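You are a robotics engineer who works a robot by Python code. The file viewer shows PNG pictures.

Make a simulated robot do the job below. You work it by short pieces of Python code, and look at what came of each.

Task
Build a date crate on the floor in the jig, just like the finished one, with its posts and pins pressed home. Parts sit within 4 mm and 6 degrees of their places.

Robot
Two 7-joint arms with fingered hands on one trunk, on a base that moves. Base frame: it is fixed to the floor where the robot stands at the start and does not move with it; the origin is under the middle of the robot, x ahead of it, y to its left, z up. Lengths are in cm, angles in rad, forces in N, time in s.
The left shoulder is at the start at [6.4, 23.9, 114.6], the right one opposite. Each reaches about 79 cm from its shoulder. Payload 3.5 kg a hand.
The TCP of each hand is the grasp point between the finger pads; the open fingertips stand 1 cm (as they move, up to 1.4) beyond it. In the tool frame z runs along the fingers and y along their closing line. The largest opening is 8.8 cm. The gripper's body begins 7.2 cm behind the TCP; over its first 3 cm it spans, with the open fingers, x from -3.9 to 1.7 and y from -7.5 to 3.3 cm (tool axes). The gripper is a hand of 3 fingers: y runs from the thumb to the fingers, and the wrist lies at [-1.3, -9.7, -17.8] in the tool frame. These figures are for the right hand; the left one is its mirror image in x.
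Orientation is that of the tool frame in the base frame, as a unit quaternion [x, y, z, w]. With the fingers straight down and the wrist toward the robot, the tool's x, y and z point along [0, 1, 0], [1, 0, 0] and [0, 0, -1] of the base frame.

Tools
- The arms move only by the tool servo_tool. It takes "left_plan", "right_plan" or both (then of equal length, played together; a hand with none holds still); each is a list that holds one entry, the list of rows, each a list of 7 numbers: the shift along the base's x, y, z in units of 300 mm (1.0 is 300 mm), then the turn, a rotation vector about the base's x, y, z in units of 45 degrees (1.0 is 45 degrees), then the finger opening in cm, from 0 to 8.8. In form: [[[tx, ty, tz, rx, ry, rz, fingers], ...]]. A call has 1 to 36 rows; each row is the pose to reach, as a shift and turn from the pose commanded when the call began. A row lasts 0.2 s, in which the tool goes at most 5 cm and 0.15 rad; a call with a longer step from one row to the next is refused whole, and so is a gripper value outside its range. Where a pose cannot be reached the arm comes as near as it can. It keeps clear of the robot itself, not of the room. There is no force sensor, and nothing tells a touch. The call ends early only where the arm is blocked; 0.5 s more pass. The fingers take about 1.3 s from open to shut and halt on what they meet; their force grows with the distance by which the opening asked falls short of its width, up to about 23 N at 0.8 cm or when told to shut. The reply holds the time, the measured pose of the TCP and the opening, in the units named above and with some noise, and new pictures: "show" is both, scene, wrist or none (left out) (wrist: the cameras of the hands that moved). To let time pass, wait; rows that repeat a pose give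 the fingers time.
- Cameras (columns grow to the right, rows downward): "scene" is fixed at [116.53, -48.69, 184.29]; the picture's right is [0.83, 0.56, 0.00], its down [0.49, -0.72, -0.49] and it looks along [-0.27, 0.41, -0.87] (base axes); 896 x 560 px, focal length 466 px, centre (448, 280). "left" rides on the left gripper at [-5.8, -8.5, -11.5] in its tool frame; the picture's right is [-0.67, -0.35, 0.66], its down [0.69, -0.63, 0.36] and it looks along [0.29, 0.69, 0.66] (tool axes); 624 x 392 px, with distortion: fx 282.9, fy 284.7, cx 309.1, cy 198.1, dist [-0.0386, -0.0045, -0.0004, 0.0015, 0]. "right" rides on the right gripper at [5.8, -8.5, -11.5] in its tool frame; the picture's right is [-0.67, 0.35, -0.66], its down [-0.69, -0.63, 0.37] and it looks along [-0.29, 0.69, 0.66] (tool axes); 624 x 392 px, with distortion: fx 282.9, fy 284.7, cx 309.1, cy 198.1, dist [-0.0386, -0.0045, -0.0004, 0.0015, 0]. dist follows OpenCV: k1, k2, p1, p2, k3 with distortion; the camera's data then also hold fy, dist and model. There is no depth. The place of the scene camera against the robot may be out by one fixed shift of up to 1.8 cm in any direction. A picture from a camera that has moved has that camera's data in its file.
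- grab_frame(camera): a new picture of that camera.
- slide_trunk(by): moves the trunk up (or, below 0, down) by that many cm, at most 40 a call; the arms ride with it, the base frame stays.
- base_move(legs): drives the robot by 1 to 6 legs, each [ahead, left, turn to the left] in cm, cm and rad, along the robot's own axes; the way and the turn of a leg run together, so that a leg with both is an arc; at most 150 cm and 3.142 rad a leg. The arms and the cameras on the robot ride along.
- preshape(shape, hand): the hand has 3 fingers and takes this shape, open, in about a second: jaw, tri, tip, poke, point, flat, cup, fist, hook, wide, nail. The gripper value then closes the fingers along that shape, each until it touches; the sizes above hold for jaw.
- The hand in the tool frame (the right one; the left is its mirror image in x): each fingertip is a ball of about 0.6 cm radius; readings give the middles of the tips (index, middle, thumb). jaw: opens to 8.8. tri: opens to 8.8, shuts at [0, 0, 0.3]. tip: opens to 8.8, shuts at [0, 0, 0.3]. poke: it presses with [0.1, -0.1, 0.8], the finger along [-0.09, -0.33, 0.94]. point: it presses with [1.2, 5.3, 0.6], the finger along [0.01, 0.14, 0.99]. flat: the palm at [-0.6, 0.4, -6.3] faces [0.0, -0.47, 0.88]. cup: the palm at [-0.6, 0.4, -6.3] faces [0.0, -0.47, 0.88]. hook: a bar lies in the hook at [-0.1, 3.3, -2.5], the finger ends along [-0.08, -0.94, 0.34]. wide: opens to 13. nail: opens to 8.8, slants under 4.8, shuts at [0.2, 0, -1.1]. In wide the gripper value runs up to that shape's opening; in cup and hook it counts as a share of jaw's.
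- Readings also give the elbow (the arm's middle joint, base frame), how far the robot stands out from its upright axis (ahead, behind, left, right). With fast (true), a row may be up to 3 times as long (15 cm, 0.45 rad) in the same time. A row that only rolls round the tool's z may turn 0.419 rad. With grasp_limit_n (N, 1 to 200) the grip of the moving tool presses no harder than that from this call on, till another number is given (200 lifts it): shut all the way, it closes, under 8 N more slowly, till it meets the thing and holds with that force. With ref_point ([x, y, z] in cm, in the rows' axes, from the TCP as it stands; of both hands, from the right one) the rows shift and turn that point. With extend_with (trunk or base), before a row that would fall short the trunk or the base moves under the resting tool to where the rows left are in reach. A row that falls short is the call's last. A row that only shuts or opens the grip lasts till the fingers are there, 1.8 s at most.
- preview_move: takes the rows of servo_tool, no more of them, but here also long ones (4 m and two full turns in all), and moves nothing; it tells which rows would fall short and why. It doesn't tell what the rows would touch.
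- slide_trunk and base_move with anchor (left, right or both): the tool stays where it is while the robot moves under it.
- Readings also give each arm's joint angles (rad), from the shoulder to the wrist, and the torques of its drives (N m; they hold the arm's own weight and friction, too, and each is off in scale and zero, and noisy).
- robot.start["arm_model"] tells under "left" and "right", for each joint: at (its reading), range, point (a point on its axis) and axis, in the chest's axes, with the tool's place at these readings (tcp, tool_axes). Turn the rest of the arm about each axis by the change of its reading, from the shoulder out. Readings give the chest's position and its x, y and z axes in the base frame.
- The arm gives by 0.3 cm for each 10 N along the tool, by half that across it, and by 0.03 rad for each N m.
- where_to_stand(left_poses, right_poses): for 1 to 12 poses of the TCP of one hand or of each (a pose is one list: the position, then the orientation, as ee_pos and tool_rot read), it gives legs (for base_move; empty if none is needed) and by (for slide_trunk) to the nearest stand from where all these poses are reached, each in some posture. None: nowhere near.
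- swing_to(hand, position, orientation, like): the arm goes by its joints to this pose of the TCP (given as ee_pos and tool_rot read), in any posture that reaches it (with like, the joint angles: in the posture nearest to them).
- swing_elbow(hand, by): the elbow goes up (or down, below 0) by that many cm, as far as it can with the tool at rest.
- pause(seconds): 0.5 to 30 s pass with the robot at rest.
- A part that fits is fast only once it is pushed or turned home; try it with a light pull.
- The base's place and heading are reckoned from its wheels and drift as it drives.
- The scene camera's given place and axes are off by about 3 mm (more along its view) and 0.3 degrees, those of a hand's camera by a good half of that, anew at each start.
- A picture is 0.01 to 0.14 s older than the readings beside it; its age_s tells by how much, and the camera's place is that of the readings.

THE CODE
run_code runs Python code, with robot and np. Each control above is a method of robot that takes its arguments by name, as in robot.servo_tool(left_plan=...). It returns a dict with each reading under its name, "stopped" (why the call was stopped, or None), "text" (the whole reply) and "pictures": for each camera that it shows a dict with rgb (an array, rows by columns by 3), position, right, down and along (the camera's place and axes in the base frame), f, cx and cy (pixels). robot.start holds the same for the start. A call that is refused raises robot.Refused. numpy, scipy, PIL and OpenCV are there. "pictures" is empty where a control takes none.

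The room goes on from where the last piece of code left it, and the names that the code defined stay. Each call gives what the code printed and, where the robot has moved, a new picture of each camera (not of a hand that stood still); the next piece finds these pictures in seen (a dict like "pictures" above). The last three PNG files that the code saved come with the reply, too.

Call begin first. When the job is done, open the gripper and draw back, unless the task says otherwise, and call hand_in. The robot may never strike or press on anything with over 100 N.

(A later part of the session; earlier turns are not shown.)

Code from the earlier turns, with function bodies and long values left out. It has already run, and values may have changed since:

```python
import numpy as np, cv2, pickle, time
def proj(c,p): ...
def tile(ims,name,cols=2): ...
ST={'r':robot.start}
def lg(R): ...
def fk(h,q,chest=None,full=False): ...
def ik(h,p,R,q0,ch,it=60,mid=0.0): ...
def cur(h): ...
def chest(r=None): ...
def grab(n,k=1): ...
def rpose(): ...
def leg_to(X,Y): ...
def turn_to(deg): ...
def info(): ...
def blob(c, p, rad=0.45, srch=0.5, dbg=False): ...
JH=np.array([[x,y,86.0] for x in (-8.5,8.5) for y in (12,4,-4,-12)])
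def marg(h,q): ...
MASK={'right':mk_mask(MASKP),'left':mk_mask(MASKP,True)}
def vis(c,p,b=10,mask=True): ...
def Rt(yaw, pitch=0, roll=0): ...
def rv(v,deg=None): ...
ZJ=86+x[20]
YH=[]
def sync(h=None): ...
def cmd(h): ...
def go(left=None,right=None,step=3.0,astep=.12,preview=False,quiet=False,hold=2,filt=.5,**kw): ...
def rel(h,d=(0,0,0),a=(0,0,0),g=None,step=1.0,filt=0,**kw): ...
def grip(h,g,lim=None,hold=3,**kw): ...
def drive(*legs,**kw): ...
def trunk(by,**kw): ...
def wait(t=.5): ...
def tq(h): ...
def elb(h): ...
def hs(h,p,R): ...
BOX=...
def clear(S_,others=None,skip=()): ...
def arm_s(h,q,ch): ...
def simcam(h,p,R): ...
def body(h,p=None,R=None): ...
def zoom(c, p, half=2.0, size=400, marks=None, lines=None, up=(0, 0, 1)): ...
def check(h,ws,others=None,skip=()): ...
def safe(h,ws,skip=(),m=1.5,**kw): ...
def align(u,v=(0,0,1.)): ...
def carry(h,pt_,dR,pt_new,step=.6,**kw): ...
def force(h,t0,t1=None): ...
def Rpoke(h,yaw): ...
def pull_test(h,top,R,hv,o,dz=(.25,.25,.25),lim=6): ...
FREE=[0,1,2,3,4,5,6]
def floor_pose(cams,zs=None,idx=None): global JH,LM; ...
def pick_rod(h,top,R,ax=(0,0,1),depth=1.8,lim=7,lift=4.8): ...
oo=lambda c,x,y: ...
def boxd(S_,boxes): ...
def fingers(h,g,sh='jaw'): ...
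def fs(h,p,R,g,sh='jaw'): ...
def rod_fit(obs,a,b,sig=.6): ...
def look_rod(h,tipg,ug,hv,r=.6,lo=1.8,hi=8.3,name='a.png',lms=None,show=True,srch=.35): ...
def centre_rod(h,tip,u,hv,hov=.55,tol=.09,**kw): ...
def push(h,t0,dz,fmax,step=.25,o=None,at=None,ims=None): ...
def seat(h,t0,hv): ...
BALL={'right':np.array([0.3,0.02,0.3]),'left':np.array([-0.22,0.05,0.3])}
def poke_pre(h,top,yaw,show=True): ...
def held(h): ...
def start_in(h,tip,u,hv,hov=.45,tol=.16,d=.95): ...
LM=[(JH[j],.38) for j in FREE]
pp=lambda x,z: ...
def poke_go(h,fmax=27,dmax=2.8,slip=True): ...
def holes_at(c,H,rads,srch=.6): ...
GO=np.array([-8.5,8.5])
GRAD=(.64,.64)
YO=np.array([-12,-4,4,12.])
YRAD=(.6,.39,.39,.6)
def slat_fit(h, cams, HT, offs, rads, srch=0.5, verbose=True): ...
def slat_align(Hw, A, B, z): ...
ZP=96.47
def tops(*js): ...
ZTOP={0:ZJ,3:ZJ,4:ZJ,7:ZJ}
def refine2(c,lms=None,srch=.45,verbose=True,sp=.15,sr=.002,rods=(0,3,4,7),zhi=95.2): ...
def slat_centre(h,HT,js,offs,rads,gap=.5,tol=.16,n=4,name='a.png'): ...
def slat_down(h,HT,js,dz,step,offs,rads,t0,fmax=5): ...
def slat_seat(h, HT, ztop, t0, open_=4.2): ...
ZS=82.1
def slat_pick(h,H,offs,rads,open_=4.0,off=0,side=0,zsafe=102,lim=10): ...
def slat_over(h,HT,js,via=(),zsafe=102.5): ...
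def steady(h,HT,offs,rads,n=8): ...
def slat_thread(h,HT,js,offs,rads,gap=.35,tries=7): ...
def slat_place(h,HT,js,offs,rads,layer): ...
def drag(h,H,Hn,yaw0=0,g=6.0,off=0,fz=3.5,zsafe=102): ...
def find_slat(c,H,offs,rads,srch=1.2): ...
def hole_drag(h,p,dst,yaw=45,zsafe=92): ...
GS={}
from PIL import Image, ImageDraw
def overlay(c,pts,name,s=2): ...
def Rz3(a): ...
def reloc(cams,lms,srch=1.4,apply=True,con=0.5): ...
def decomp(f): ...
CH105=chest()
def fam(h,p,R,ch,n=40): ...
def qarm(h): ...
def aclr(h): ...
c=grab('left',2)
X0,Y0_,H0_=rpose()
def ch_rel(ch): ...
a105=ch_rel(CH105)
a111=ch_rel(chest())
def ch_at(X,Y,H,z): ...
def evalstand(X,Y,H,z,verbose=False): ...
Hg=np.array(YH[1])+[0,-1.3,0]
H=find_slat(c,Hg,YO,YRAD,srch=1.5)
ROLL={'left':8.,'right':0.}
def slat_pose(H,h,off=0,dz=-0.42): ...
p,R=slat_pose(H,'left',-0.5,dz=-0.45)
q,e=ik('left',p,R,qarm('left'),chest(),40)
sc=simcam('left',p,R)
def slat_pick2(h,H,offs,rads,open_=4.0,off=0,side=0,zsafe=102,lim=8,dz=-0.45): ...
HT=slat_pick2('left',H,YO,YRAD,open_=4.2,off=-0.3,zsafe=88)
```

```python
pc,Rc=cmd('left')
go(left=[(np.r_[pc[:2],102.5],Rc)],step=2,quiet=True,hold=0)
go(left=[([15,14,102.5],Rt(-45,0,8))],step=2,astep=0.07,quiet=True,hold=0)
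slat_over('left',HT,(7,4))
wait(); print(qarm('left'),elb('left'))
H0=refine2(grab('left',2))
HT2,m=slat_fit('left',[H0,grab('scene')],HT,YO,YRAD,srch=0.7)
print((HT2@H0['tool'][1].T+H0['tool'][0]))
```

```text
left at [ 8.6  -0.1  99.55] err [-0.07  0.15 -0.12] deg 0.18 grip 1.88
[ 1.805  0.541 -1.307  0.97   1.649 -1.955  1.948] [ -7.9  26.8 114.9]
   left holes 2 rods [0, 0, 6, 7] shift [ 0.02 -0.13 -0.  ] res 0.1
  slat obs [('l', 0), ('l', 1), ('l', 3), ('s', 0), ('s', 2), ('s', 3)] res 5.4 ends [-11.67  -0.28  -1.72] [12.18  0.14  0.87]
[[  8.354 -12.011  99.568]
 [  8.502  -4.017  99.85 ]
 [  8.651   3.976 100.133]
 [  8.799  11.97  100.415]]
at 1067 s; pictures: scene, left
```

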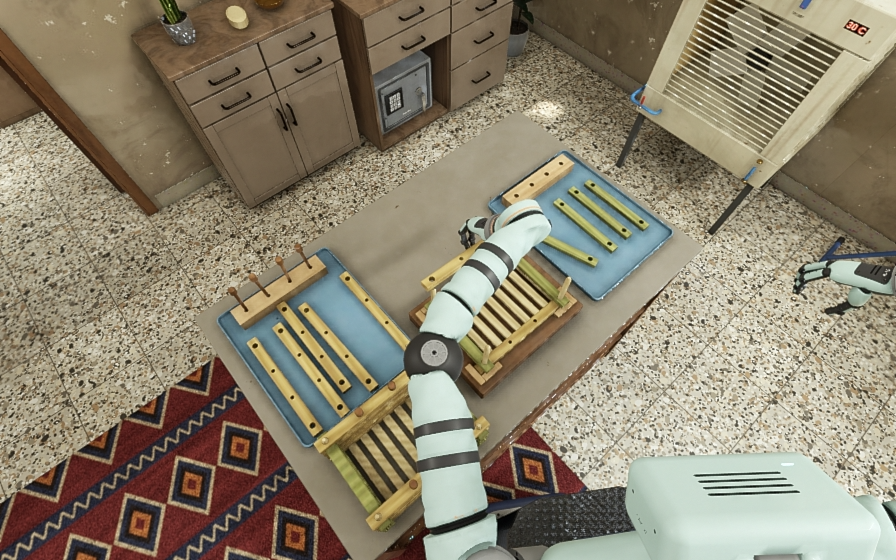

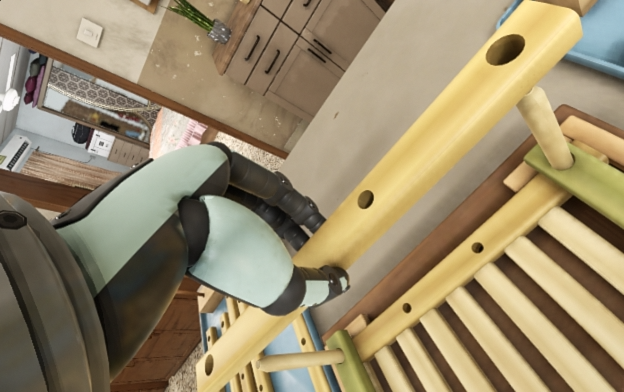

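```python
def slat_thread(h,HT,js,offs,rads,gap=0.35,tries=8):
    A,B=tops(*js)
    for k in range(tries):
        wait()
        H0=refine2(grab(h,2),verbose=(k==0)); H1=dict(H0); H1['rgb']=grab(h)['rgb']
        HT,m=slat_fit(h,[H1],HT,offs,rads,srch=0.7,verbose=False)
        Hw=HT@H1['tool'][1].T+H1['tool'][0]
        e=Hw[[0,-1]]-[A,B]-[0,0,1.6+gap]; w=ST['r'][h+'_grip_width']; print('  err',e.round(2).tolist(),m,'w',w)
        assert m>=2 and w>1.55
        ok=np.linalg.norm(e[:,:2],axis=1).max()<0.3 and np.abs(e[:,2]).max()<0.3
        c,dR,t=slat_align(Hw,A,B,ZP+1.6+gap)
        if k>0: dR=rv(lg(dR)*0.75); t=c+(t-c)*0.75
        p,R=cmd(h); po=H1['tool'][0]; pn=p+(t+dR@(po-c)-po)
        if not ok:
            go(**{h:[(pn,dR@R)]},step=0.6,astep=0.03,filt=0,quiet=True); continue
        t0=tq(h)
        go(**{h:[(pn,dR@R),(pn-[0,0,gap+0.85],dR@R)]},step=0.45,astep=0.03,filt=0,quiet=True)
        F=force(h,t0); c=grab(h); HT2,m=slat_fit(h,[c],HT,offs,rads,srch=0.7,verbose=False); pt,Rr=c['tool']
        dz=(HT2-HT)[[0,-1],2]
        ims=[zoom(c,pt+Rr@q,2,200,marks=[pt+Rr@q])[0] for q in HT[[0,-1]]]
        print('  in: F',F,'ends moved',dz.round(2),m)
        if np.abs(dz).max()<0.35 and F[2]>-4:
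            rel(h,(0,0,-1.3),step=0.4,quiet=True); F=force(h,t0); c=grab(h); pt,Rr=c['tool']
            ims+=[zoom(c,pt+Rr@q,2,200,marks=[pt+Rr@q])[0] for q in HT[[0,-1]]]
            tile(ims,'b.png',4); print('  F',F); assert F[2]>-4
            return HT,t0
        rel(h,(0,0,gap+1.3),step=0.5,quiet=True); HT=HT2
    raise RuntimeError('not threaded')
HT,t0=slat_thread('left',HT2,(7,4),YO,YRAD)
```

```text
left holes 2 rods [0, 0, 6, 7] shift [ 0.02 -0.12 -0.01] res 0.1
  err [[0.34, -0.07, 1.5], [1.16, -0.1, 2.1]] 3 w 2.01
  err [[-0.27, -0.19, -0.13], [-1.15, -0.2, -0.31]] 3 w 2.09
  err [[-0.07, -0.03, 0.21], [-0.33, -0.04, -0.44]] 3 w 2.1
  err [[0.03, -0.01, 0.03], [-0.06, -0.01, -0.17]] 3 w 2.1
  in: F [ 1.1  0.  -1. ] ends moved [ 0.49 -0.53] 2
  err [[-0.15, -0.11, -1.39], [0.13, -0.39, 2.28]] 3 w 2.04
  err [[-0.54, -0.04, 0.31], [0.41, -0.06, -0.03]] 3 w 1.98
  err [[0.03, -0.09, -0.04], [-0.39, -0.1, 0.24]] 3 w 1.97
  err [[0.22, -0.01, -0.16], [-0.01, -0.01, 0.02]] 3 w 1.97
  in: F [0.2 0.2 0. ] ends moved [ 0.16 -0.09] 3
  F [-0.1 -0.2  0.3]
at 1083 s; pictures: scene, left, b.png
```

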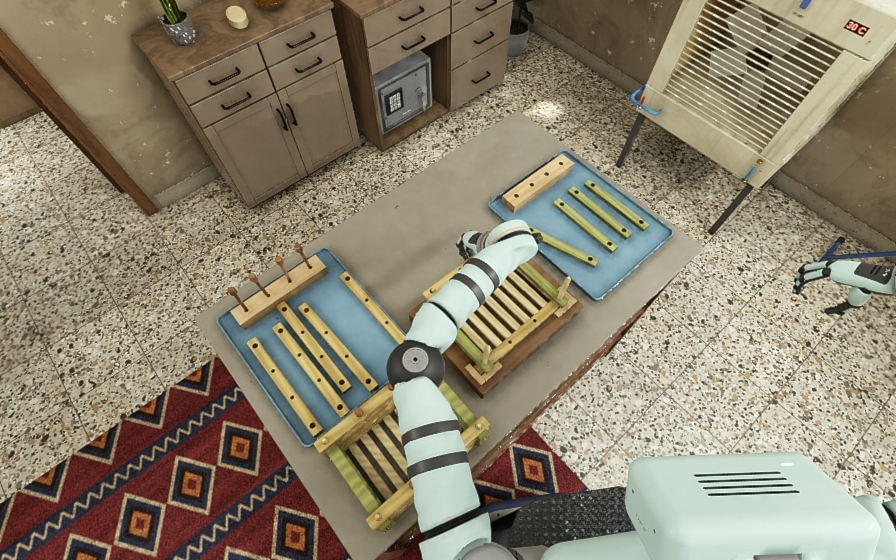

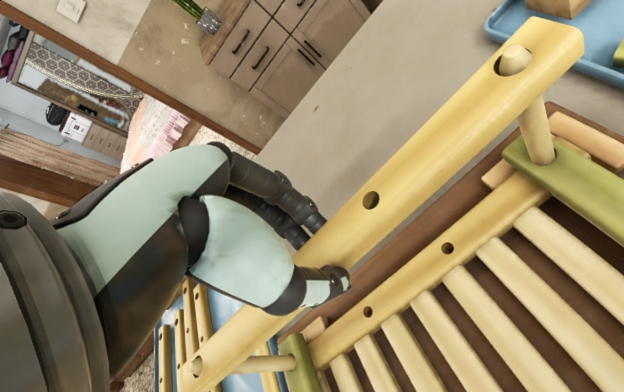

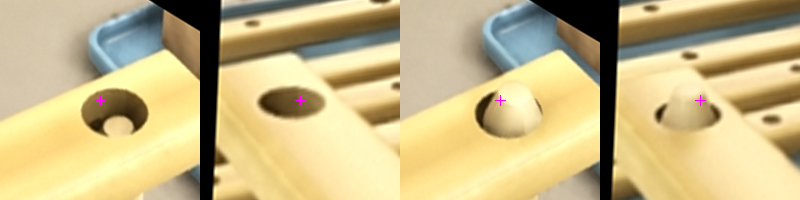

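```python
ok=slat_seat('left',HT,ZJ+3.2,t0); print(ok)
wait()
if ok:
    for j in (7,4): ZTOP[j]=ZJ+3.2
print(cur('left')[0])
```

```text
left 5.48 F [ 0.4 -0.7 -0.8]   left 4.01 F [ 0.1  0.3 -0.1]   left 2.70 F [ 0.8 -0.3 -0.9]   left 1.17 F [-0.5  0.2  0.4]   left 0.72 F [ 0.8 -0.2 -0.9]   left 0.29 F [-0.8  0.   0.6]   left 0.13 F [-1.7  0.6  1.5]   left 0.07 F [-0.3 -0.3 -1.9]   left 0.04 F [-0.4  1.3 -7.4]
left grip 3.97 [[-0.59, 2.71, 0.41], [0.86, 2.71, 0.38], [0.01, -2.73, 0.29]]
True
[  8.459   0.007 101.47 ]
at 1095 s; pictures: scene, left
```

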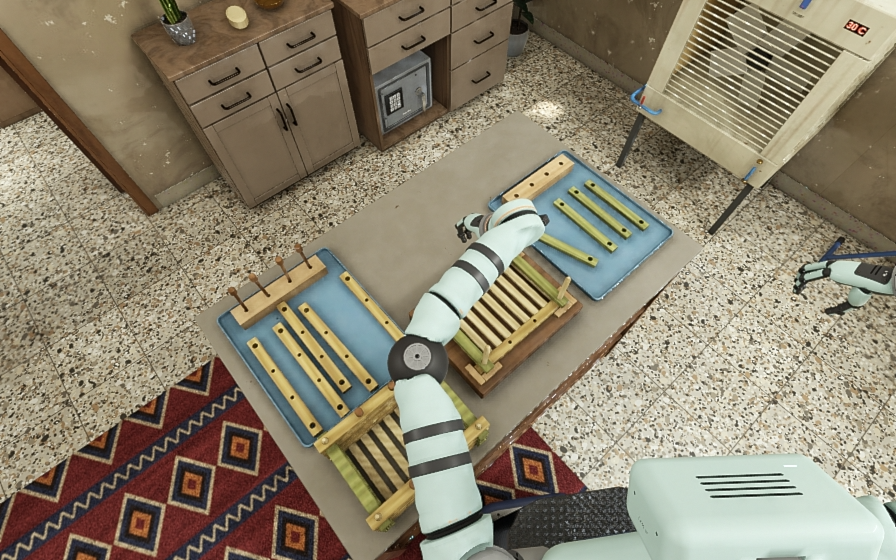

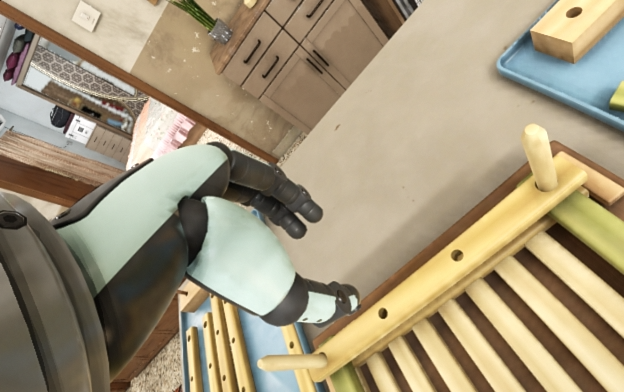

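```python
def setLM(zfar,znear):
    global LM
    LM=[(np.r_[JH[j][:2],znear if j<4 else zfar],0.39) for j in FREE]
setLM(ZJ+3.2,ZJ)
c=grab('left',2); H0=refine2(c)
for p_,r_ in LM:
    b=blob(H0,p_,r_,0.5) if vis(H0,p_) else None
    print(p_, None if b is None else (b['p']-p_).round(2))
go(left=[([15,20,103],Rt(-50,0,8))],step=3,quiet=True,hold=0)
HT=slat_pick2('left',np.array(YH[5])+[0.1,0.3,0],YO,YRAD,open_=3.9,off=-0.3,side=0.1,zsafe=102)
print(HT)
```

```text
left holes 2 rods [0, 0, 8, 8] shift [ 0.07 -0.28 -0.06] res 0.1
[-8.474  4.04  85.645] None
[-8.507 -3.96  85.645] None
[ 8.526  3.97  88.845] [ 0.01 -0.01  0.  ]
[ 8.493 -4.03  88.845] [0.02 0.03 0.  ]
  elbow [-10.9  60.1 105. ] clear at pick 6.3 q4 0.83
  seen [0, 1, 3] [[0.08, 0.13], [0.07, 0.11], [-0.02, 0.07]]
left at [17.94 48.22 81.57] err [-0.02 -0.04 -0.07] deg 0.42 grip 3.9
  F [ 0.4 -0.2  0.4] elbow [-10.1  59.2 102.8]
left grip 2.98 [[-0.54, 1.89, 0.26], [0.89, 2.15, 0.34], [0.05, -2.0, 0.24]]
left grip 2.04 [[-0.59, 1.61, 0.35], [1.0, 1.57, 0.3], [-0.06, -1.61, 0.16]]
  slat obs [('l', 0), ('l', 1), ('l', 3)] res 0.0 ends [-11.44   0.07  -2.  ] [12.35 -0.34  1.17]
[[-11.436   0.07   -2.001]
 [ -3.508  -0.068  -0.944]
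 [  4.421  -0.206   0.112]
 [ 12.35   -0.343   1.168]]
at 1111 s; pictures: scene, left
```

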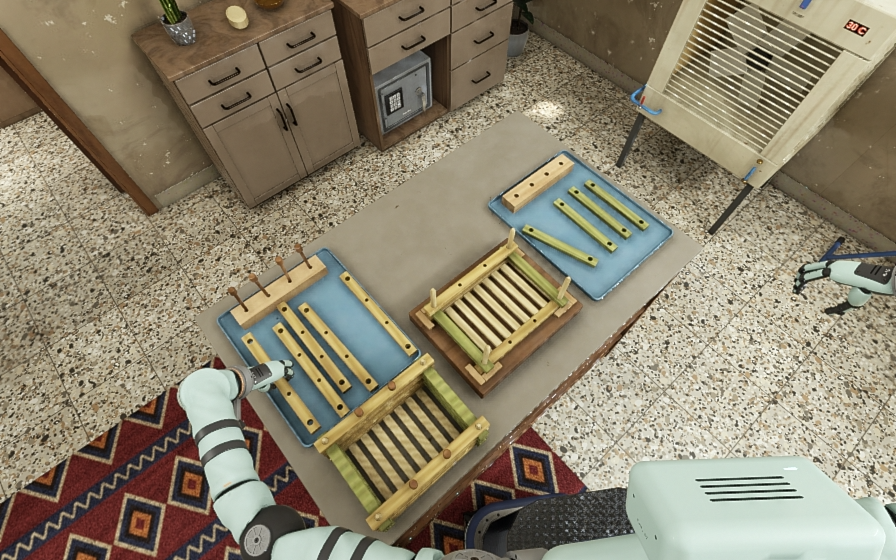

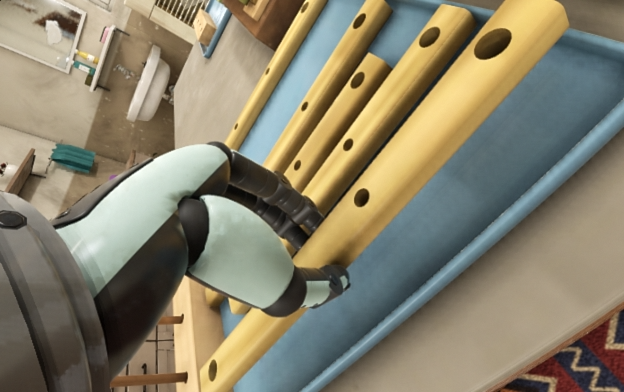

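```python
pc,Rc=cmd('left')
print(check('left',[(np.r_[pc[:2],102.5],Rc),([8,18,102.5],Rt(-45,0,8)),([-8.5,0,102.5],Rt(0,0,8)),([-8.5,0,88.4],Rt(0,0,8))],body('right'),skip=('table','jig','chest')))
go(left=[(np.r_[pc[:2],102.5],Rc)],step=2,quiet=True,hold=0)
go(left=[([8,18,102.5],Rt(-45,0,8))],step=2,astep=0.07,quiet=True,hold=0)
slat_over('left',HT,(3,0)); print(qarm('left'),elb('left'))
wait(); HT,m=slat_fit('left',[grab('left',2)],HT,YO,YRAD,srch=0.9)
HT,t0=slat_thread('left',HT,(3,0),YO,YRAD); print(elb('left'))
```

```text
(np.float64(4.751872168352852), np.float64(7.346015778630386), np.float64(0.18329293306722017), np.float64(0.013250540884927681))
left at [-8.23 -0.13 99.61] err [0.13 0.23 0.01] deg 0.31 grip 1.96
[ 1.937  0.571 -1.447  1.569  2.039 -2.227  2.66 ] [ -9.   27.2 119.5]
  slat obs [('l', 0), ('l', 1), ('l', 3)] res 0.3 ends [-11.71  -0.23  -2.16] [12.02 -0.54  1.47]
   left holes 3 rods [7, 8, 0, 7] shift [ 0.08 -0.11 -0.09] res 0.2
  err [[-0.13, -0.14, 1.75], [0.15, -0.15, 1.17]] 3 w 1.96
  err [[0.02, -0.05, 0.12], [0.06, -0.05, 0.07]] 3 w 1.96
  in: F [-0.3  0.2  1. ] ends moved [0.04 0.05] 3
  F [-0.9 -0.7  1. ]
[ -8.8  26.4 117. ]
at 1126 s; pictures: scene, left, b.png
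```

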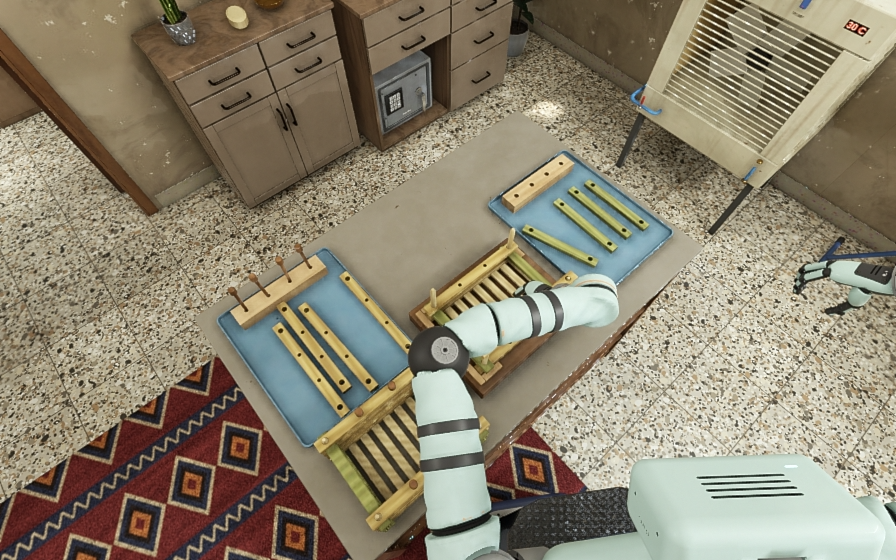

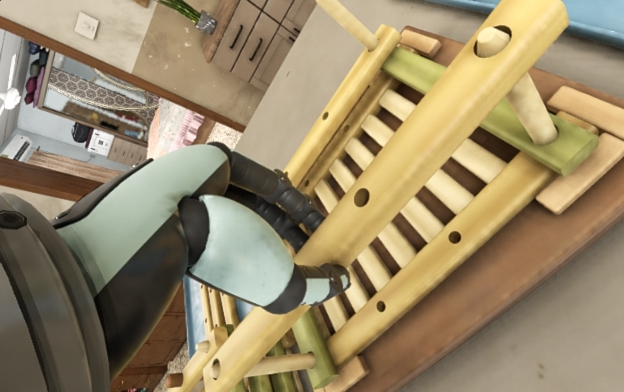

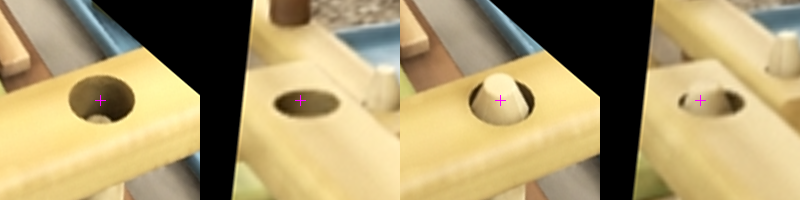

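```python
ok=slat_seat('left',HT,ZJ+3.2,t0); print(ok)
wait()
if ok:
    for j in (3,0): ZTOP[j]=ZJ+3.2
    setLM(ZJ+3.2,ZJ+3.2)
c=grab('left',2); H0=refine2(c)
for p_,r_ in LM:
    b=blob(H0,p_,r_,0.5) if vis(H0,p_) else None
    print(p_, None if b is None else (b['p']-p_).round(2))
```

```text
left 5.62 F [-1.4  0.   1.9]   left 4.15 F [-1.1 -0.7  0.8]   left 2.61 F [-1.7 -0.3  1.7]   left 1.47 F [-1.5 -0.2  1.3]   left 0.52 F [-1.1 -0.5  0. ]   left -0.01 F [-0.9  0.3  1.2]   left 0.07 F [ 0.6  1.5 -3. ]
left grip 4.11 [[-0.5, 2.69, 0.46], [0.86, 2.69, 0.41], [0.01, -2.84, 0.35]]
True
   left holes 4 rods [4, 8, 0, 8] shift [ 0.07 -0.19 -0.02] res 0.2
[-8.474  4.04  88.845] [-0.   -0.02  0.  ]
[-8.507 -3.96  88.845] [-0.01 -0.    0.  ]
[ 8.526  3.97  88.845] [ 0.03 -0.    0.  ]
[ 8.493 -4.03  88.845] [0.03 0.01 0.  ]
at 1138 s; pictures: scene, left
```

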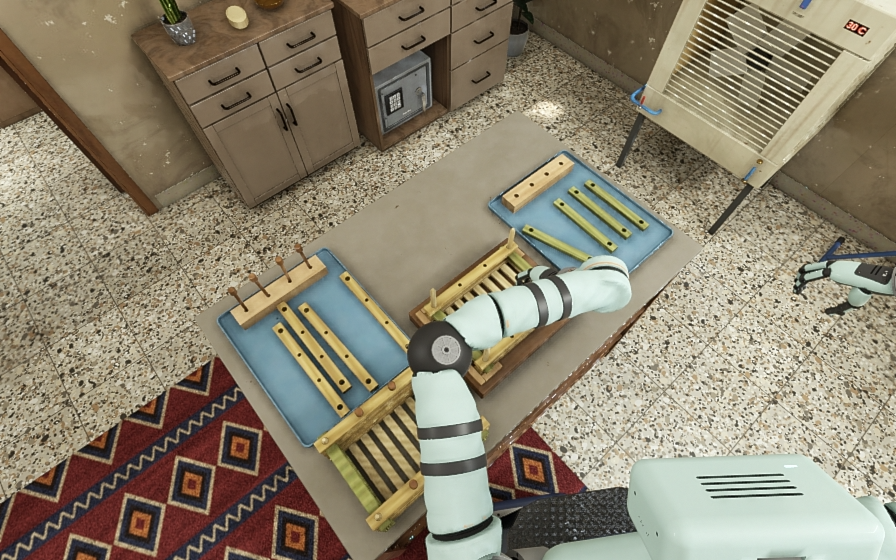

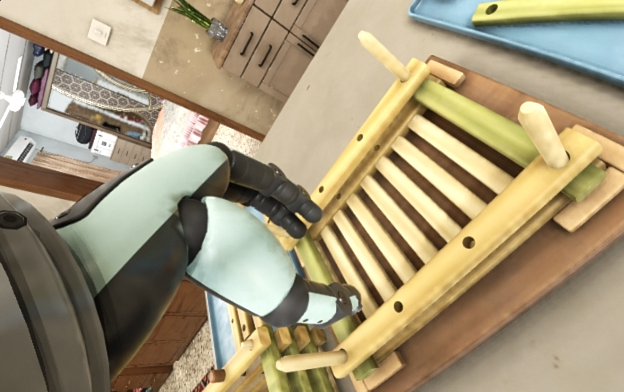

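```python
decomp(hs)
ch=chest()
def scanpoke(p):
    out=[]
    for yaw in range(-150,31,15):
        Rk=Rpoke('left',yaw); pp=np.r_[p[:2],ZS+0.2]-Rk@BALL['left']
        q0=np.array([1.0,1.1,-0.6,0.9,2.2,-1.6,-0.8+np.radians(yaw+90)])
        q,e=ik('left',pp,Rk,q0,ch,60,mid=0.1)
        if e>0.1: continue
        out.append('%d: m%.2f q4 %.2f h%.1f a%.1f'%(yaw,marg('left',q),q[3],clear(hs('left',pp,Rk),None,('table','chest')),clear(arm_s('left',q,ch),None,('chest',))))
    print(np.round(p[:2],1),' | '.join(out))
for k in (0,2,4):
    for i in (0,1,2,3): scanpoke(YH[k][i])
```

```text
### hs (h, p, R)
s=HS.copy(); IF_FALSE (h=='left') ->88; s[(:,0)]=(s[(:,0)]*=-1); RET np.c_[(((s[(:,:3)]@R.T)+p),s[(:,3)])]
[ 7.  21.5] -135: m0.16 q4 0.59 h1.1 a0.5 | -120: m0.31 q4 0.93 h0.9 a-1.4 | -105: m0.46 q4 1.20 h0.5 a-2.5 | -90: m0.64 q4 1.43 h-3.1 a-2.5 | -75: m0.89 q4 1.63 h-3.6 a-2.2 | -60: m0.71 q4 1.80 h-3.6 a-1.5 | -45: m0.58 q4 1.93 h-3.9 a-2.1 | -30: m0.49 q4 2.03 h-4.0 a-2.4 | -15: m0.44 q4 2.07 h-4.0 a-2.4 | 0: m0.46 q4 2.05 h-4.1 a-2.5 | 15: m0.49 q4 1.98 h-4.5 a-2.9 | 30: m0.14 q4 1.86 h-4.5 a-5.4
[15.  21.5] -105: m0.16 q4 0.19 h1.6 a3.2 | -90: m0.61 q4 0.89 h1.9 a-1.6 | -75: m0.78 q4 1.19 h1.6 a-2.4 | -60: m1.08 q4 1.42 h-1.1 a-1.7 | -45: m0.92 q4 1.60 h-3.0 a-1.8 | -30: m0.80 q4 1.71 h-3.6 a-2.2 | -15: m0.74 q4 1.77 h-3.6 a-2.1 | 0: m0.74 q4 1.77 h-2.6 a-2.0 | 15: m0.70 q4 1.70 h-2.6 a-2.0 | 30: m0.36 q4 1.58 h-2.1 a-1.8
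[23.  21.6] -60: m0.85 q4 0.88 h6.9 a-1.2 | -45: m1.12 q4 1.15 h5.0 a-1.2 | -30: m1.19 q4 1.32 h3.9 a-1.0 | -15: m1.11 q4 1.40 h2.4 a-1.2 | 0: m1.10 q4 1.41 h0.0 a-1.1 | 15: m0.93 q4 1.34 h-1.6 a-0.9 | 30: m0.65 q4 1.19 h-2.3 a-0.3
[30.9 21.7] -30: m0.65 q4 0.68 h1.8 a0.8 | -15: m0.83 q4 0.86 h1.5 a0.8 | 0: m0.86 q4 0.89 h1.4 a0.7 | 15: m0.75 q4 0.79 h1.4 a1.2 | 30: m0.41 q4 0.44 h1.6 a1.6
[ 6.3 33.2] -120: m0.10 q4 1.02 h2.1 a-1.3 | -105: m0.27 q4 1.23 h-0.2 a-1.5 | -90: m0.43 q4 1.43 h-3.6 a-1.9 | -75: m0.61 q4 1.62 h-3.6 a-1.5 | -60: m0.72 q4 1.80 h-3.6 a-0.7 | -45: m0.56 q4 1.95 h-4.0 a-0.3 | -30: m0.43 q4 2.08 h-4.0 a-1.3 | -15: m0.34 q4 2.17 h-4.2 a-1.1 | 0: m0.30 q4 2.21 h-4.9 a-1.1 | 15: m0.32 q4 2.20 h-5.2 a-1.4 | 30: m0.15 q4 2.13 h-5.2 a-1.7
[14.2 33.5] -105: m0.40 q4 0.43 h7.7 a1.1 | -90: m0.45 q4 0.90 h4.1 a-1.5 | -75: m0.58 q4 1.20 h0.9 a-1.1 | -60: m0.78 q4 1.43 h-1.8 a-1.7 | -45: m0.89 q4 1.62 h-3.6 a-1.0 | -30: m0.74 q4 1.77 h-3.6 a-1.1 | -15: m0.64 q4 1.87 h-3.6 a-1.2 | 0: m0.59 q4 1.92 h-3.6 a-1.1 | 15: m0.60 q4 1.91 h-2.6 a-1.1 | 30: m0.42 q4 1.84 h-2.6 a-1.2
[22.2 33.8] -75: m0.22 q4 0.25 h7.7 a2.5 | -60: m0.75 q4 0.90 h6.2 a-1.4 | -45: m0.98 q4 1.19 h4.2 a-1.0 | -30: m1.12 q4 1.39 h3.2 a-0.2 | -15: m1.00 q4 1.52 h1.7 a-1.1 | 0: m0.94 q4 1.58 h0.6 a-1.2 | 15: m0.94 q4 1.57 h0.4 a-1.0 | 30: m0.68 q4 1.49 h1.0 a-0.6
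[30.2 34.1] -30: m0.79 q4 0.82 h1.6 a0.2 | -15: m1.00 q4 1.03 h1.6 a0.3 | 0: m1.09 q4 1.12 h1.7 a0.3 | 15: m1.08 q4 1.12 h1.9 a0.7 | 30: m0.96 q4 1.01 h2.3 a1.4
[ 5.7 41.3] -105: m0.14 q4 1.15 h2.0 a2.3 | -90: m0.29 q4 1.34 h0.9 a2.8 | -75: m0.45 q4 1.54 h-0.9 a3.6 | -60: m0.66 q4 1.72 h-3.4 a3.8 | -45: m0.63 q4 1.88 h-3.9 a3.7 | -30: m0.49 q4 2.03 h-4.0 a2.0 | -15: m0.37 q4 2.14 h-4.8 a0.5 | 0: m0.30 q4 2.22 h-5.2 a0.5 | 15: m0.26 q4 2.25 h-5.2 a0.3 | 30: m0.23 q4 2.22 h-5.2 a-0.3
[13.6 41.4] -90: m0.35 q4 0.79 h4.9 a1.4 | -75: m0.46 q4 1.10 h1.2 a3.0 | -60: m0.62 q4 1.35 h-2.4 a2.6 | -45: m0.87 q4 1.55 h-3.6 a2.4 | -30: m0.79 q4 1.72 h-3.6 a1.9 | -15: m0.66 q4 1.85 h-3.6 a0.0 | 0: m0.58 q4 1.93 h-3.6 a-0.1 | 15: m0.55 q4 1.97 h-3.0 a0.0 | 30: m0.47 q4 1.93 h-2.6 a-0.2
[21.6 41.5] -60: m0.65 q4 0.79 h5.6 a1.2 | -45: m0.81 q4 1.12 h3.6 a2.2 | -30: m1.17 q4 1.35 h2.5 a0.8 | -15: m1.01 q4 1.50 h1.2 a-0.5 | 0: m0.92 q4 1.60 h0.1 a-0.7 | 15: m0.89 q4 1.63 h-0.2 a-0.5 | 30: m0.72 q4 1.59 h0.5 a-0.4
[29.6 41.6] -30: m0.73 q4 0.77 h2.2 a0.2 | -15: m0.99 q4 1.03 h2.2 a0.8 | 0: m1.12 q4 1.16 h2.3 a0.5 | 15: m1.16 q4 1.19 h2.5 a0.9 | 30: m1.00 q4 1.13 h2.9 a1.3
at 1138 s; pictures: none, as the robot has not moved
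```

```python
def to_stand(X,Y,H):
    x,y,h=rpose()
    drive(leg_to(-59.5,y)); drive(turn_to(H)); drive(leg_to(-59.5,Y)); drive(leg_to(X,Y))
    print(rpose())
pc,Rc=cmd('left')
go(left=[(np.r_[pc[:2],108],Rc),([-4,14,111],Rt(-60))],step=3,quiet=True)
trunk(2.7); info()
to_stand(-53.5,-8,15); info()
```

```text
robot at X -54.4 Y 26.7 heading -33.0
chest [-54.563  25.548 114.39 ] trunk [-21.6, 23.8] out [55.1, 25.5, 51.4, 59.3]
left [ -3.85   13.978 113.57 ] y [ 0.5   -0.866 -0.002] z [-0.001  0.002 -1.   ] elbow [ -6.585  51.094 121.5  ] q [1.583, 1.302, -0.894, 1.948, 2.005, -1.581, 1.068] grip 4.11 jaw
right [-41.786 -28.051 118.05 ] y [ 1.    -0.003  0.007] z [ 0.007  0.005 -1.   ] elbow [-76.211 -19.964 127.55 ] q [0.965, 2.058, -0.452, 1.85, 2.658, -1.405, 0.145] grip 4.05 jaw
robot at X -59.7 Y 26.7 heading -33.0
robot at X -59.7 Y 26.9 heading 13.6
robot at X -59.0 Y -8.1 heading 14.3
robot at X -53.8 Y -8.2 heading 14.2
(np.float64(-53.772476085530826), np.float64(-8.173063745533364), np.float64(14.206805367441124))
robot at X -53.8 Y -8.2 heading 14.2
chest [-52.035  -9.045 114.25 ] trunk [-21.8, 23.7] out [55.2, 26.1, 51.3, 59.7]
left [ -9.917  20.12  113.62 ] y [ 0.975 -0.22  -0.002] z [-0.001  0.004 -1.   ] elbow [-39.617  43.585 121.47 ] q [1.583, 1.325, -0.881, 1.965, 2.018, -1.58, 1.068] grip 4.11 jaw
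right [ -4.827 -36.269 117.86 ] y [0.681 0.732 0.004] z [-0.     0.006 -1.   ] elbow [-35.365 -55.635 127.81 ] q [0.974, 2.089, -0.461, 1.869, 2.676, -1.391, 0.136] grip 4.05 jaw
at 1151 s; pictures: scene, right, left
```

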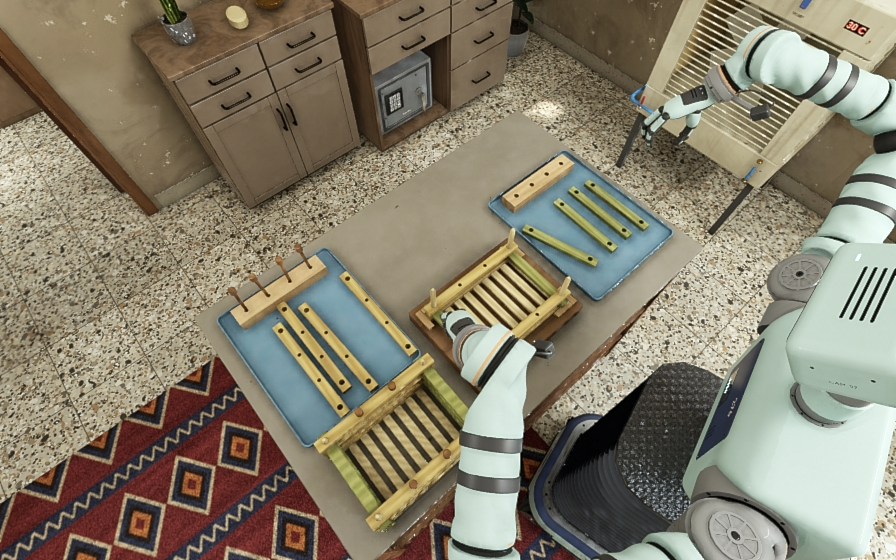

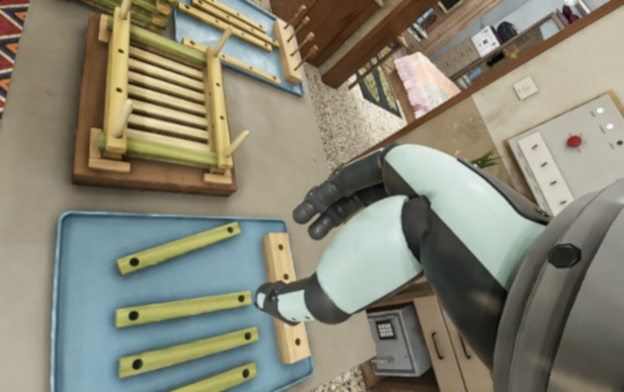

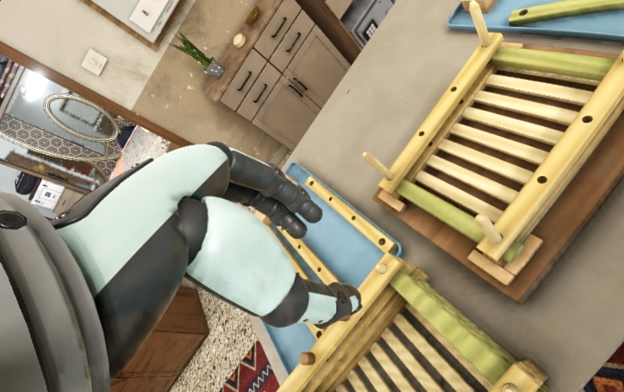

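```python
def lms_all(ys=(0,2,3,4),gs=None):
    return list(LM)+[(p,r) for k in ys for p,r in zip(YH[k],YRAD)]+[(p,0.62) for k in (gs if gs is not None else GS) for p in GS[k]]
cl=grab('left',3); cr=grab('right',3)
x=reloc([cl,cr],lms_all(ys=(0,)),srch=1.6)
cl=grab('left',3); cr=grab('right',3)
x=reloc([cl,cr],lms_all(ys=(0,)),srch=0.5)
info()
```

```text
left [-8.5  4.  88.8] [-0.6  0.2]
left [-8.5 -4.  88.8] [-0.1  0.5]
left [ 8.5  4.  88.8] [ 1.2 -0.7]
left [ 8.5 -4.  88.8] [ 1.5 -0.7]
left [ 7.  21.5 82.1] [-0.2  0.2]
left [15.  21.5 82.1] [0.1 0.3]
left [23.  21.6 82.1] [0.3 0.2]
left [ 11.3 -23.9  82.1] [ 0.3 -0.4]
right [-8.5  4.  88.8] [ 0.3 -0. ]
right [-8.5 -4.  88.8] [-0.2 -0.1]
right [ -4.9 -28.9  82.1] [ 0.2 -0. ]
right [ 11.3 -23.9  82.1] [ 0.1 -0.1]
right [ -5.2 -36.4  82.1] [ 0.2 -0.1]
right [ 11.8 -36.6  82.1] [-0.  -0.1]
right [ -4.9 -42.7  82.1] [0.3 0.1]
right [ 10.8 -48.4  82.1] [-0.2 -0.2]
fit [-0.128 -0.14 ] 0.006421896096120584 n 16
left [-8.5  4.  88.8] [-0.6  0.2]
left [-8.5 -4.  88.8] [-0.1  0.5]
left [ 8.5  4.  88.8] [ 1.2 -0.7]
left [ 8.5 -4.  88.8] [ 1.5 -0.6]
left [ 7.  21.5 82.1] [-0.2  0.2]
left [15.  21.5 82.1] [0.1 0.3]
left [23.  21.6 82.1] [0.2 0.2]
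left [ 11.3 -23.9  82.1] [ 0.3 -0.3]
right [-8.5  4.  88.8] [ 0.3 -0.1]
right [-8.5 -4.  88.8] [-0.2 -0.1]
right [ 8.5 -4.  88.8] [-0.4  0.7]
right [ -4.9 -28.9  82.1] [ 0.2 -0.1]
right [ 11.3 -23.9  82.1] [ 0.1 -0.1]
right [ -5.2 -36.4  82.1] [ 0.2 -0.1]
right [ 11.8 -36.6  82.1] [-0.  -0.1]
right [ -4.9 -42.7  82.1] [0.3 0. ]
right [ 10.8 -48.4  82.1] [-0.2 -0.2]
fit [0.001 0.003] -0.00032842208863858885 n 17
robot at X -53.6 Y -8.0 heading 14.2
chest [-51.91   -8.902 114.25 ] trunk [-21.8, 23.7] out [55.2, 26.1, 51.3, 59.7]
left [ -9.789  20.258 113.62 ] y [ 0.975 -0.22  -0.002] z [-0.001  0.004 -1.   ] elbow [-39.486  43.726 121.47 ] q [1.583, 1.325, -0.881, 1.965, 2.018, -1.58, 1.068] grip 4.11 jaw
right [ -4.704 -36.132 117.86 ] y [0.681 0.732 0.004] z [-0.     0.006 -1.   ] elbow [-35.244 -55.495 127.81 ] q [0.974, 2.089, -0.461, 1.869, 2.676, -1.391, 0.136] grip 4.05 jaw
at 1151 s; pictures: none, as the robot has not moved
```

```python
BOX['chest']=[-100,-36,-60,60,0,160]
safe('left',[([-22,36,114],Rt(-10))],skip=('chest',),quiet=True)
print(GS)
HT=slat_pick2('right',GS[0],GO,GRAD,open_=4.2,zsafe=102)
print(HT,qarm('right'))
```

```text
{0: array([[ -4.939, -28.89 ,  82.1  ],
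       [ 11.316, -23.912,  82.1  ]]), 3: array([[ -5.18 , -36.361,  82.1  ],
       [ 11.818, -36.614,  82.1  ]]), 4: array([[ -4.913, -42.672,  82.1  ],
       [ 12.085, -42.903,  82.1  ]]), 5: array([[ -6.223, -48.324,  82.1  ],
       [ 10.776, -48.373,  82.1  ]])}
  elbow [-18.8 -47.5 104.7] clear at pick 11.8 q4 1.36
  seen [0, 1] [[0.01, 0.17], [0.14, 0.18]]
right at [  3.26 -26.36  81.71] err [ 0.09 -0.1   0.06] deg 0.42 grip 4.1
  F [-0.4  0.5 -0.3] elbow [-18.5 -46.1 102.6]
right grip 2.93 [[0.48, 2.03, 0.27], [-0.89, 2.13, 0.32], [-0.05, -2.06, 0.19]]
right grip 2.15 [[0.5, 1.61, 0.31], [-0.89, 1.63, 0.28], [0.01, -1.6, 0.22]]
  slat obs [('r', 0), ('r', 1)] res 0.0 ends [ 8.5   0.07 -0.39] [-8.5   0.07 -0.4 ]
[[ 8.496  0.074 -0.394]
 [-8.504  0.068 -0.4  ]] [ 0.866  1.066 -0.665  1.323  2.365 -1.672 -0.862]
at 1166 s; pictures: scene, right, left
```

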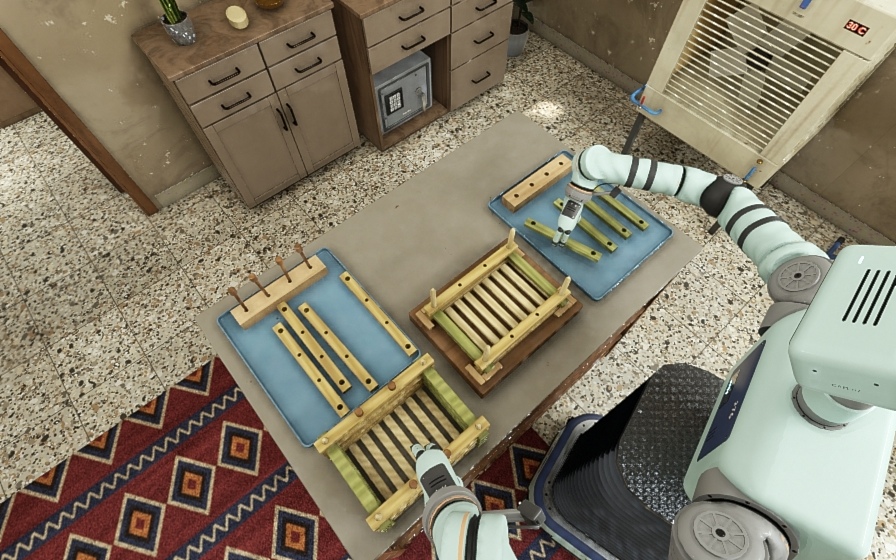

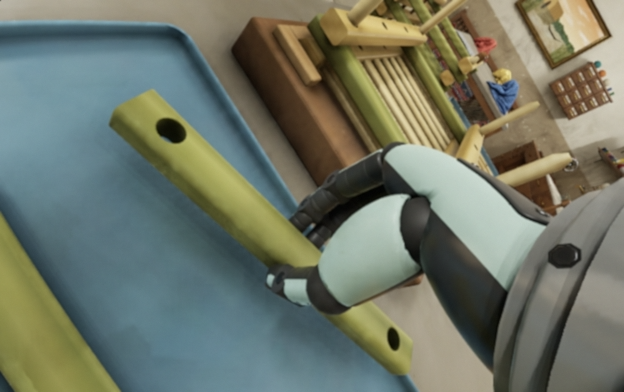

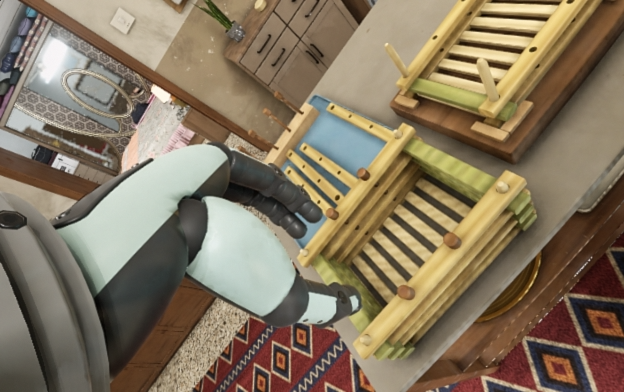

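```python
del GS[0]
slat_over('right',HT,(0,4)); print(qarm('right'),elb('right'))
HT,t0=slat_thread('right',HT,(0,4),GO,GRAD)
```

```text
right at [-0.04 12.24 99.56] err [-0.09  0.31 -0.11] deg 0.40 grip 2.15
[ 1.562  0.4   -0.958  1.105  1.946 -1.405  0.017] [-11.1 -21.3 112.1]
   right holes 0 rods [8, 0, 1, 0] shift [ 0.15 -0.15 -0.  ] res 0.1
  err [[0.08, 0.05, 1.54], [0.08, 0.04, 1.63]] 2 w 2.13
  err [[0.13, -0.33, -0.02], [0.13, -0.17, -0.1]] 2 w 1.87
  err [[0.04, 0.05, 0.01], [0.04, -0.1, 0.02]] 2 w 1.95
  in: F [-0.4 -0.4 -0.2] ends moved [ 0.08 -0.43] 2
  err [[-0.09, -0.04, 0.49], [-0.1, -0.12, 0.97]] 2 w 1.95
  err [[-0.05, 0.1, 0.22], [-0.05, 0.04, 0.28]] 2 w 1.95
  in: F [ 0.3 -0.8 -0.4] ends moved [0.05 0.17] 2
  F [ 0.2  0.6 -0.6]
at 1184 s; pictures: scene, right, b.png
```

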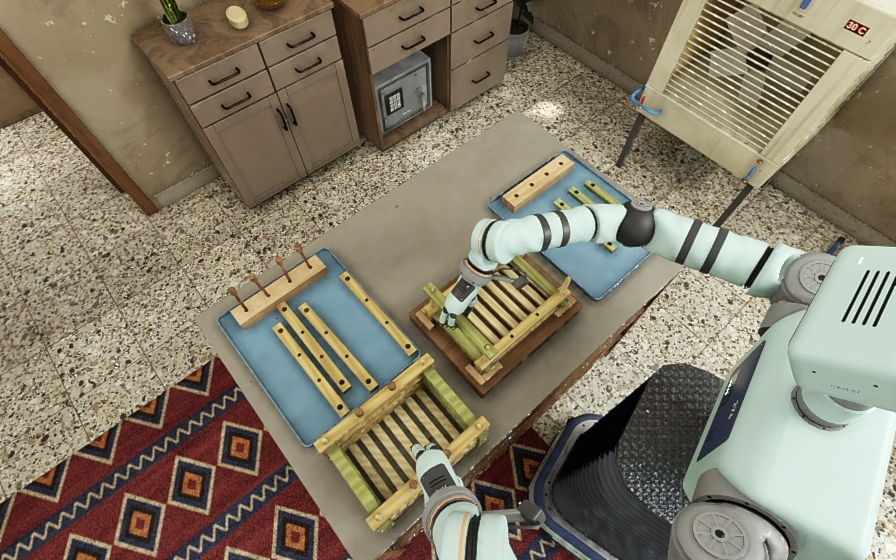

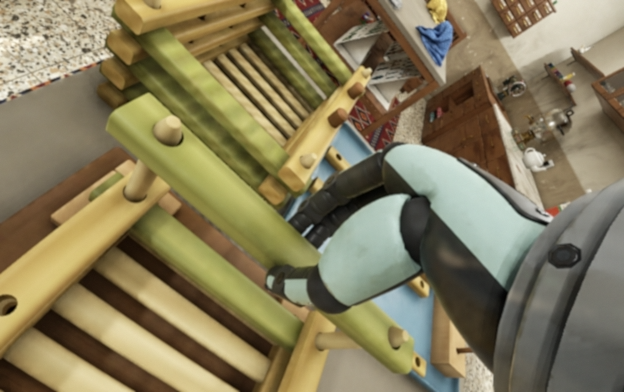

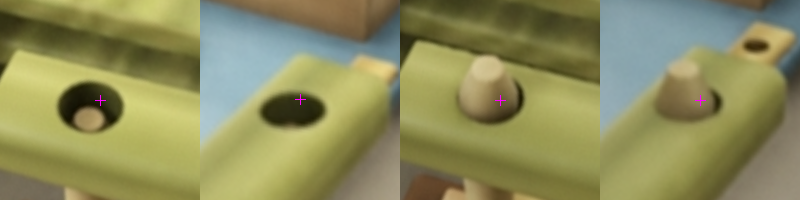

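```python
ok=slat_seat('right',HT,ZJ+4.8,t0); print(ok); assert ok
wait()
for j in (0,4): ZTOP[j]=ZJ+4.8
c=grab('right'); Image.fromarray(c['rgb']).save('a.png')
HT=slat_pick2('right',GS[3],GO,GRAD,open_=4.2,zsafe=102)
print(HT,qarm('right'))
```

```text
left 4.20 F [ 1.3  0.7 -2.2]   left 2.56 F [-0.1  0.3 -1.1]   left 1.17 F [-0.3 -0.  -1.5]   left 0.44 F [-0.3  0.3 -2.3]   left 0.24 F [-0.7 -1.8  1.1]   left 0.07 F [-0.2  0.7 -1.3]   left 0.03 F [-0.5  0.9 -4.9]
right grip 4.15 [[0.52, 2.72, 0.3], [-0.87, 2.62, 0.26], [-0.04, -2.7, 0.21]]
True
  elbow [-23.2 -52.4 107.4] clear at pick 12.5 q4 1.38
  seen [0, 1] [[-0.04, 0.19], [0.09, 0.18]]
right at [  3.33 -36.26  81.63] err [ 0.08  0.04 -0.02] deg 0.13 grip 4.16
  F [-0.5 -0.1 -0.3] elbow [-23.  -51.4 104.9]
right grip 2.94 [[0.55, 2.09, 0.26], [-0.95, 2.01, 0.26], [-0.01, -2.12, 0.17]]
right grip 2.0 [[0.48, 1.53, 0.33], [-0.98, 1.59, 0.34], [0.01, -1.72, 0.21]]
  slat obs [('r', 0), ('r', 1)] res 0.0 ends [ 8.45  0.09 -0.49] [-8.55 -0.16 -0.38]
[[ 8.449  0.091 -0.488]
 [-8.549 -0.156 -0.38 ]] [ 0.663  1.269 -0.567  1.34   2.405 -1.484 -0.892]
at 1209 s; pictures: scene, right, a.png
```

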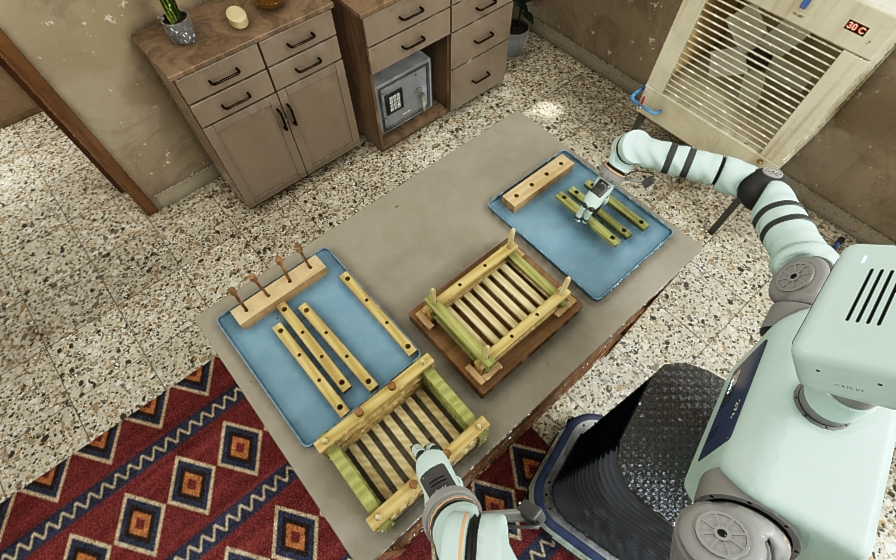

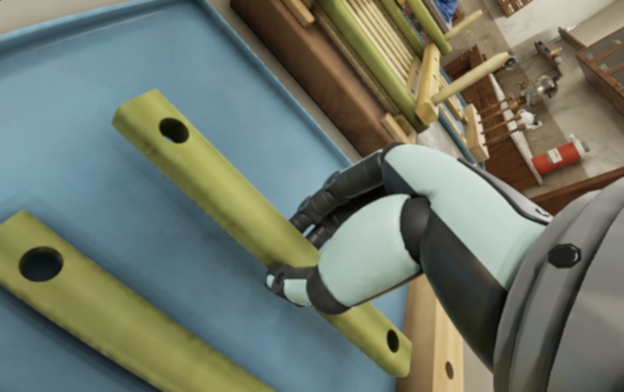

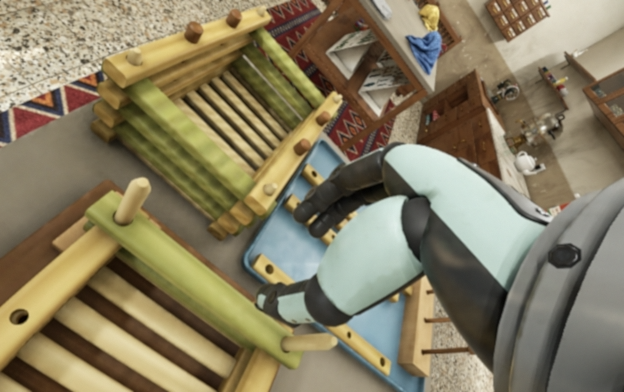

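```python
del GS[3]
slat_over('right',HT,(3,7)); print(qarm('right'),elb('right'))
HT,t0=slat_thread('right',HT,(3,7),GO,GRAD)
```

```text
right at [ -0.12 -11.82  99.35] err [-0.03  0.14 -0.29] deg 0.22 grip 1.98
[ 1.199  1.061 -0.764  1.705  2.18  -1.485 -0.079] [-14.4 -43.3 110.4]
   right holes 1 rods [6, 7, 0, 0] shift [-0.2  -0.11 -0.01] res 0.1
  err [[-0.07, 0.16, 1.41], [-0.07, 0.13, 1.47]] 2 w 1.98
  err [[0.02, -0.27, 0.21], [0.02, 0.01, 0.22]] 2 w 2.03
  in: F [ 0.6  1.5 -1. ] ends moved [-0.03 -0.  ] 2
  F [ 0.  -2.2 -0.7]
at 1220 s; pictures: scene, right, b.png
```

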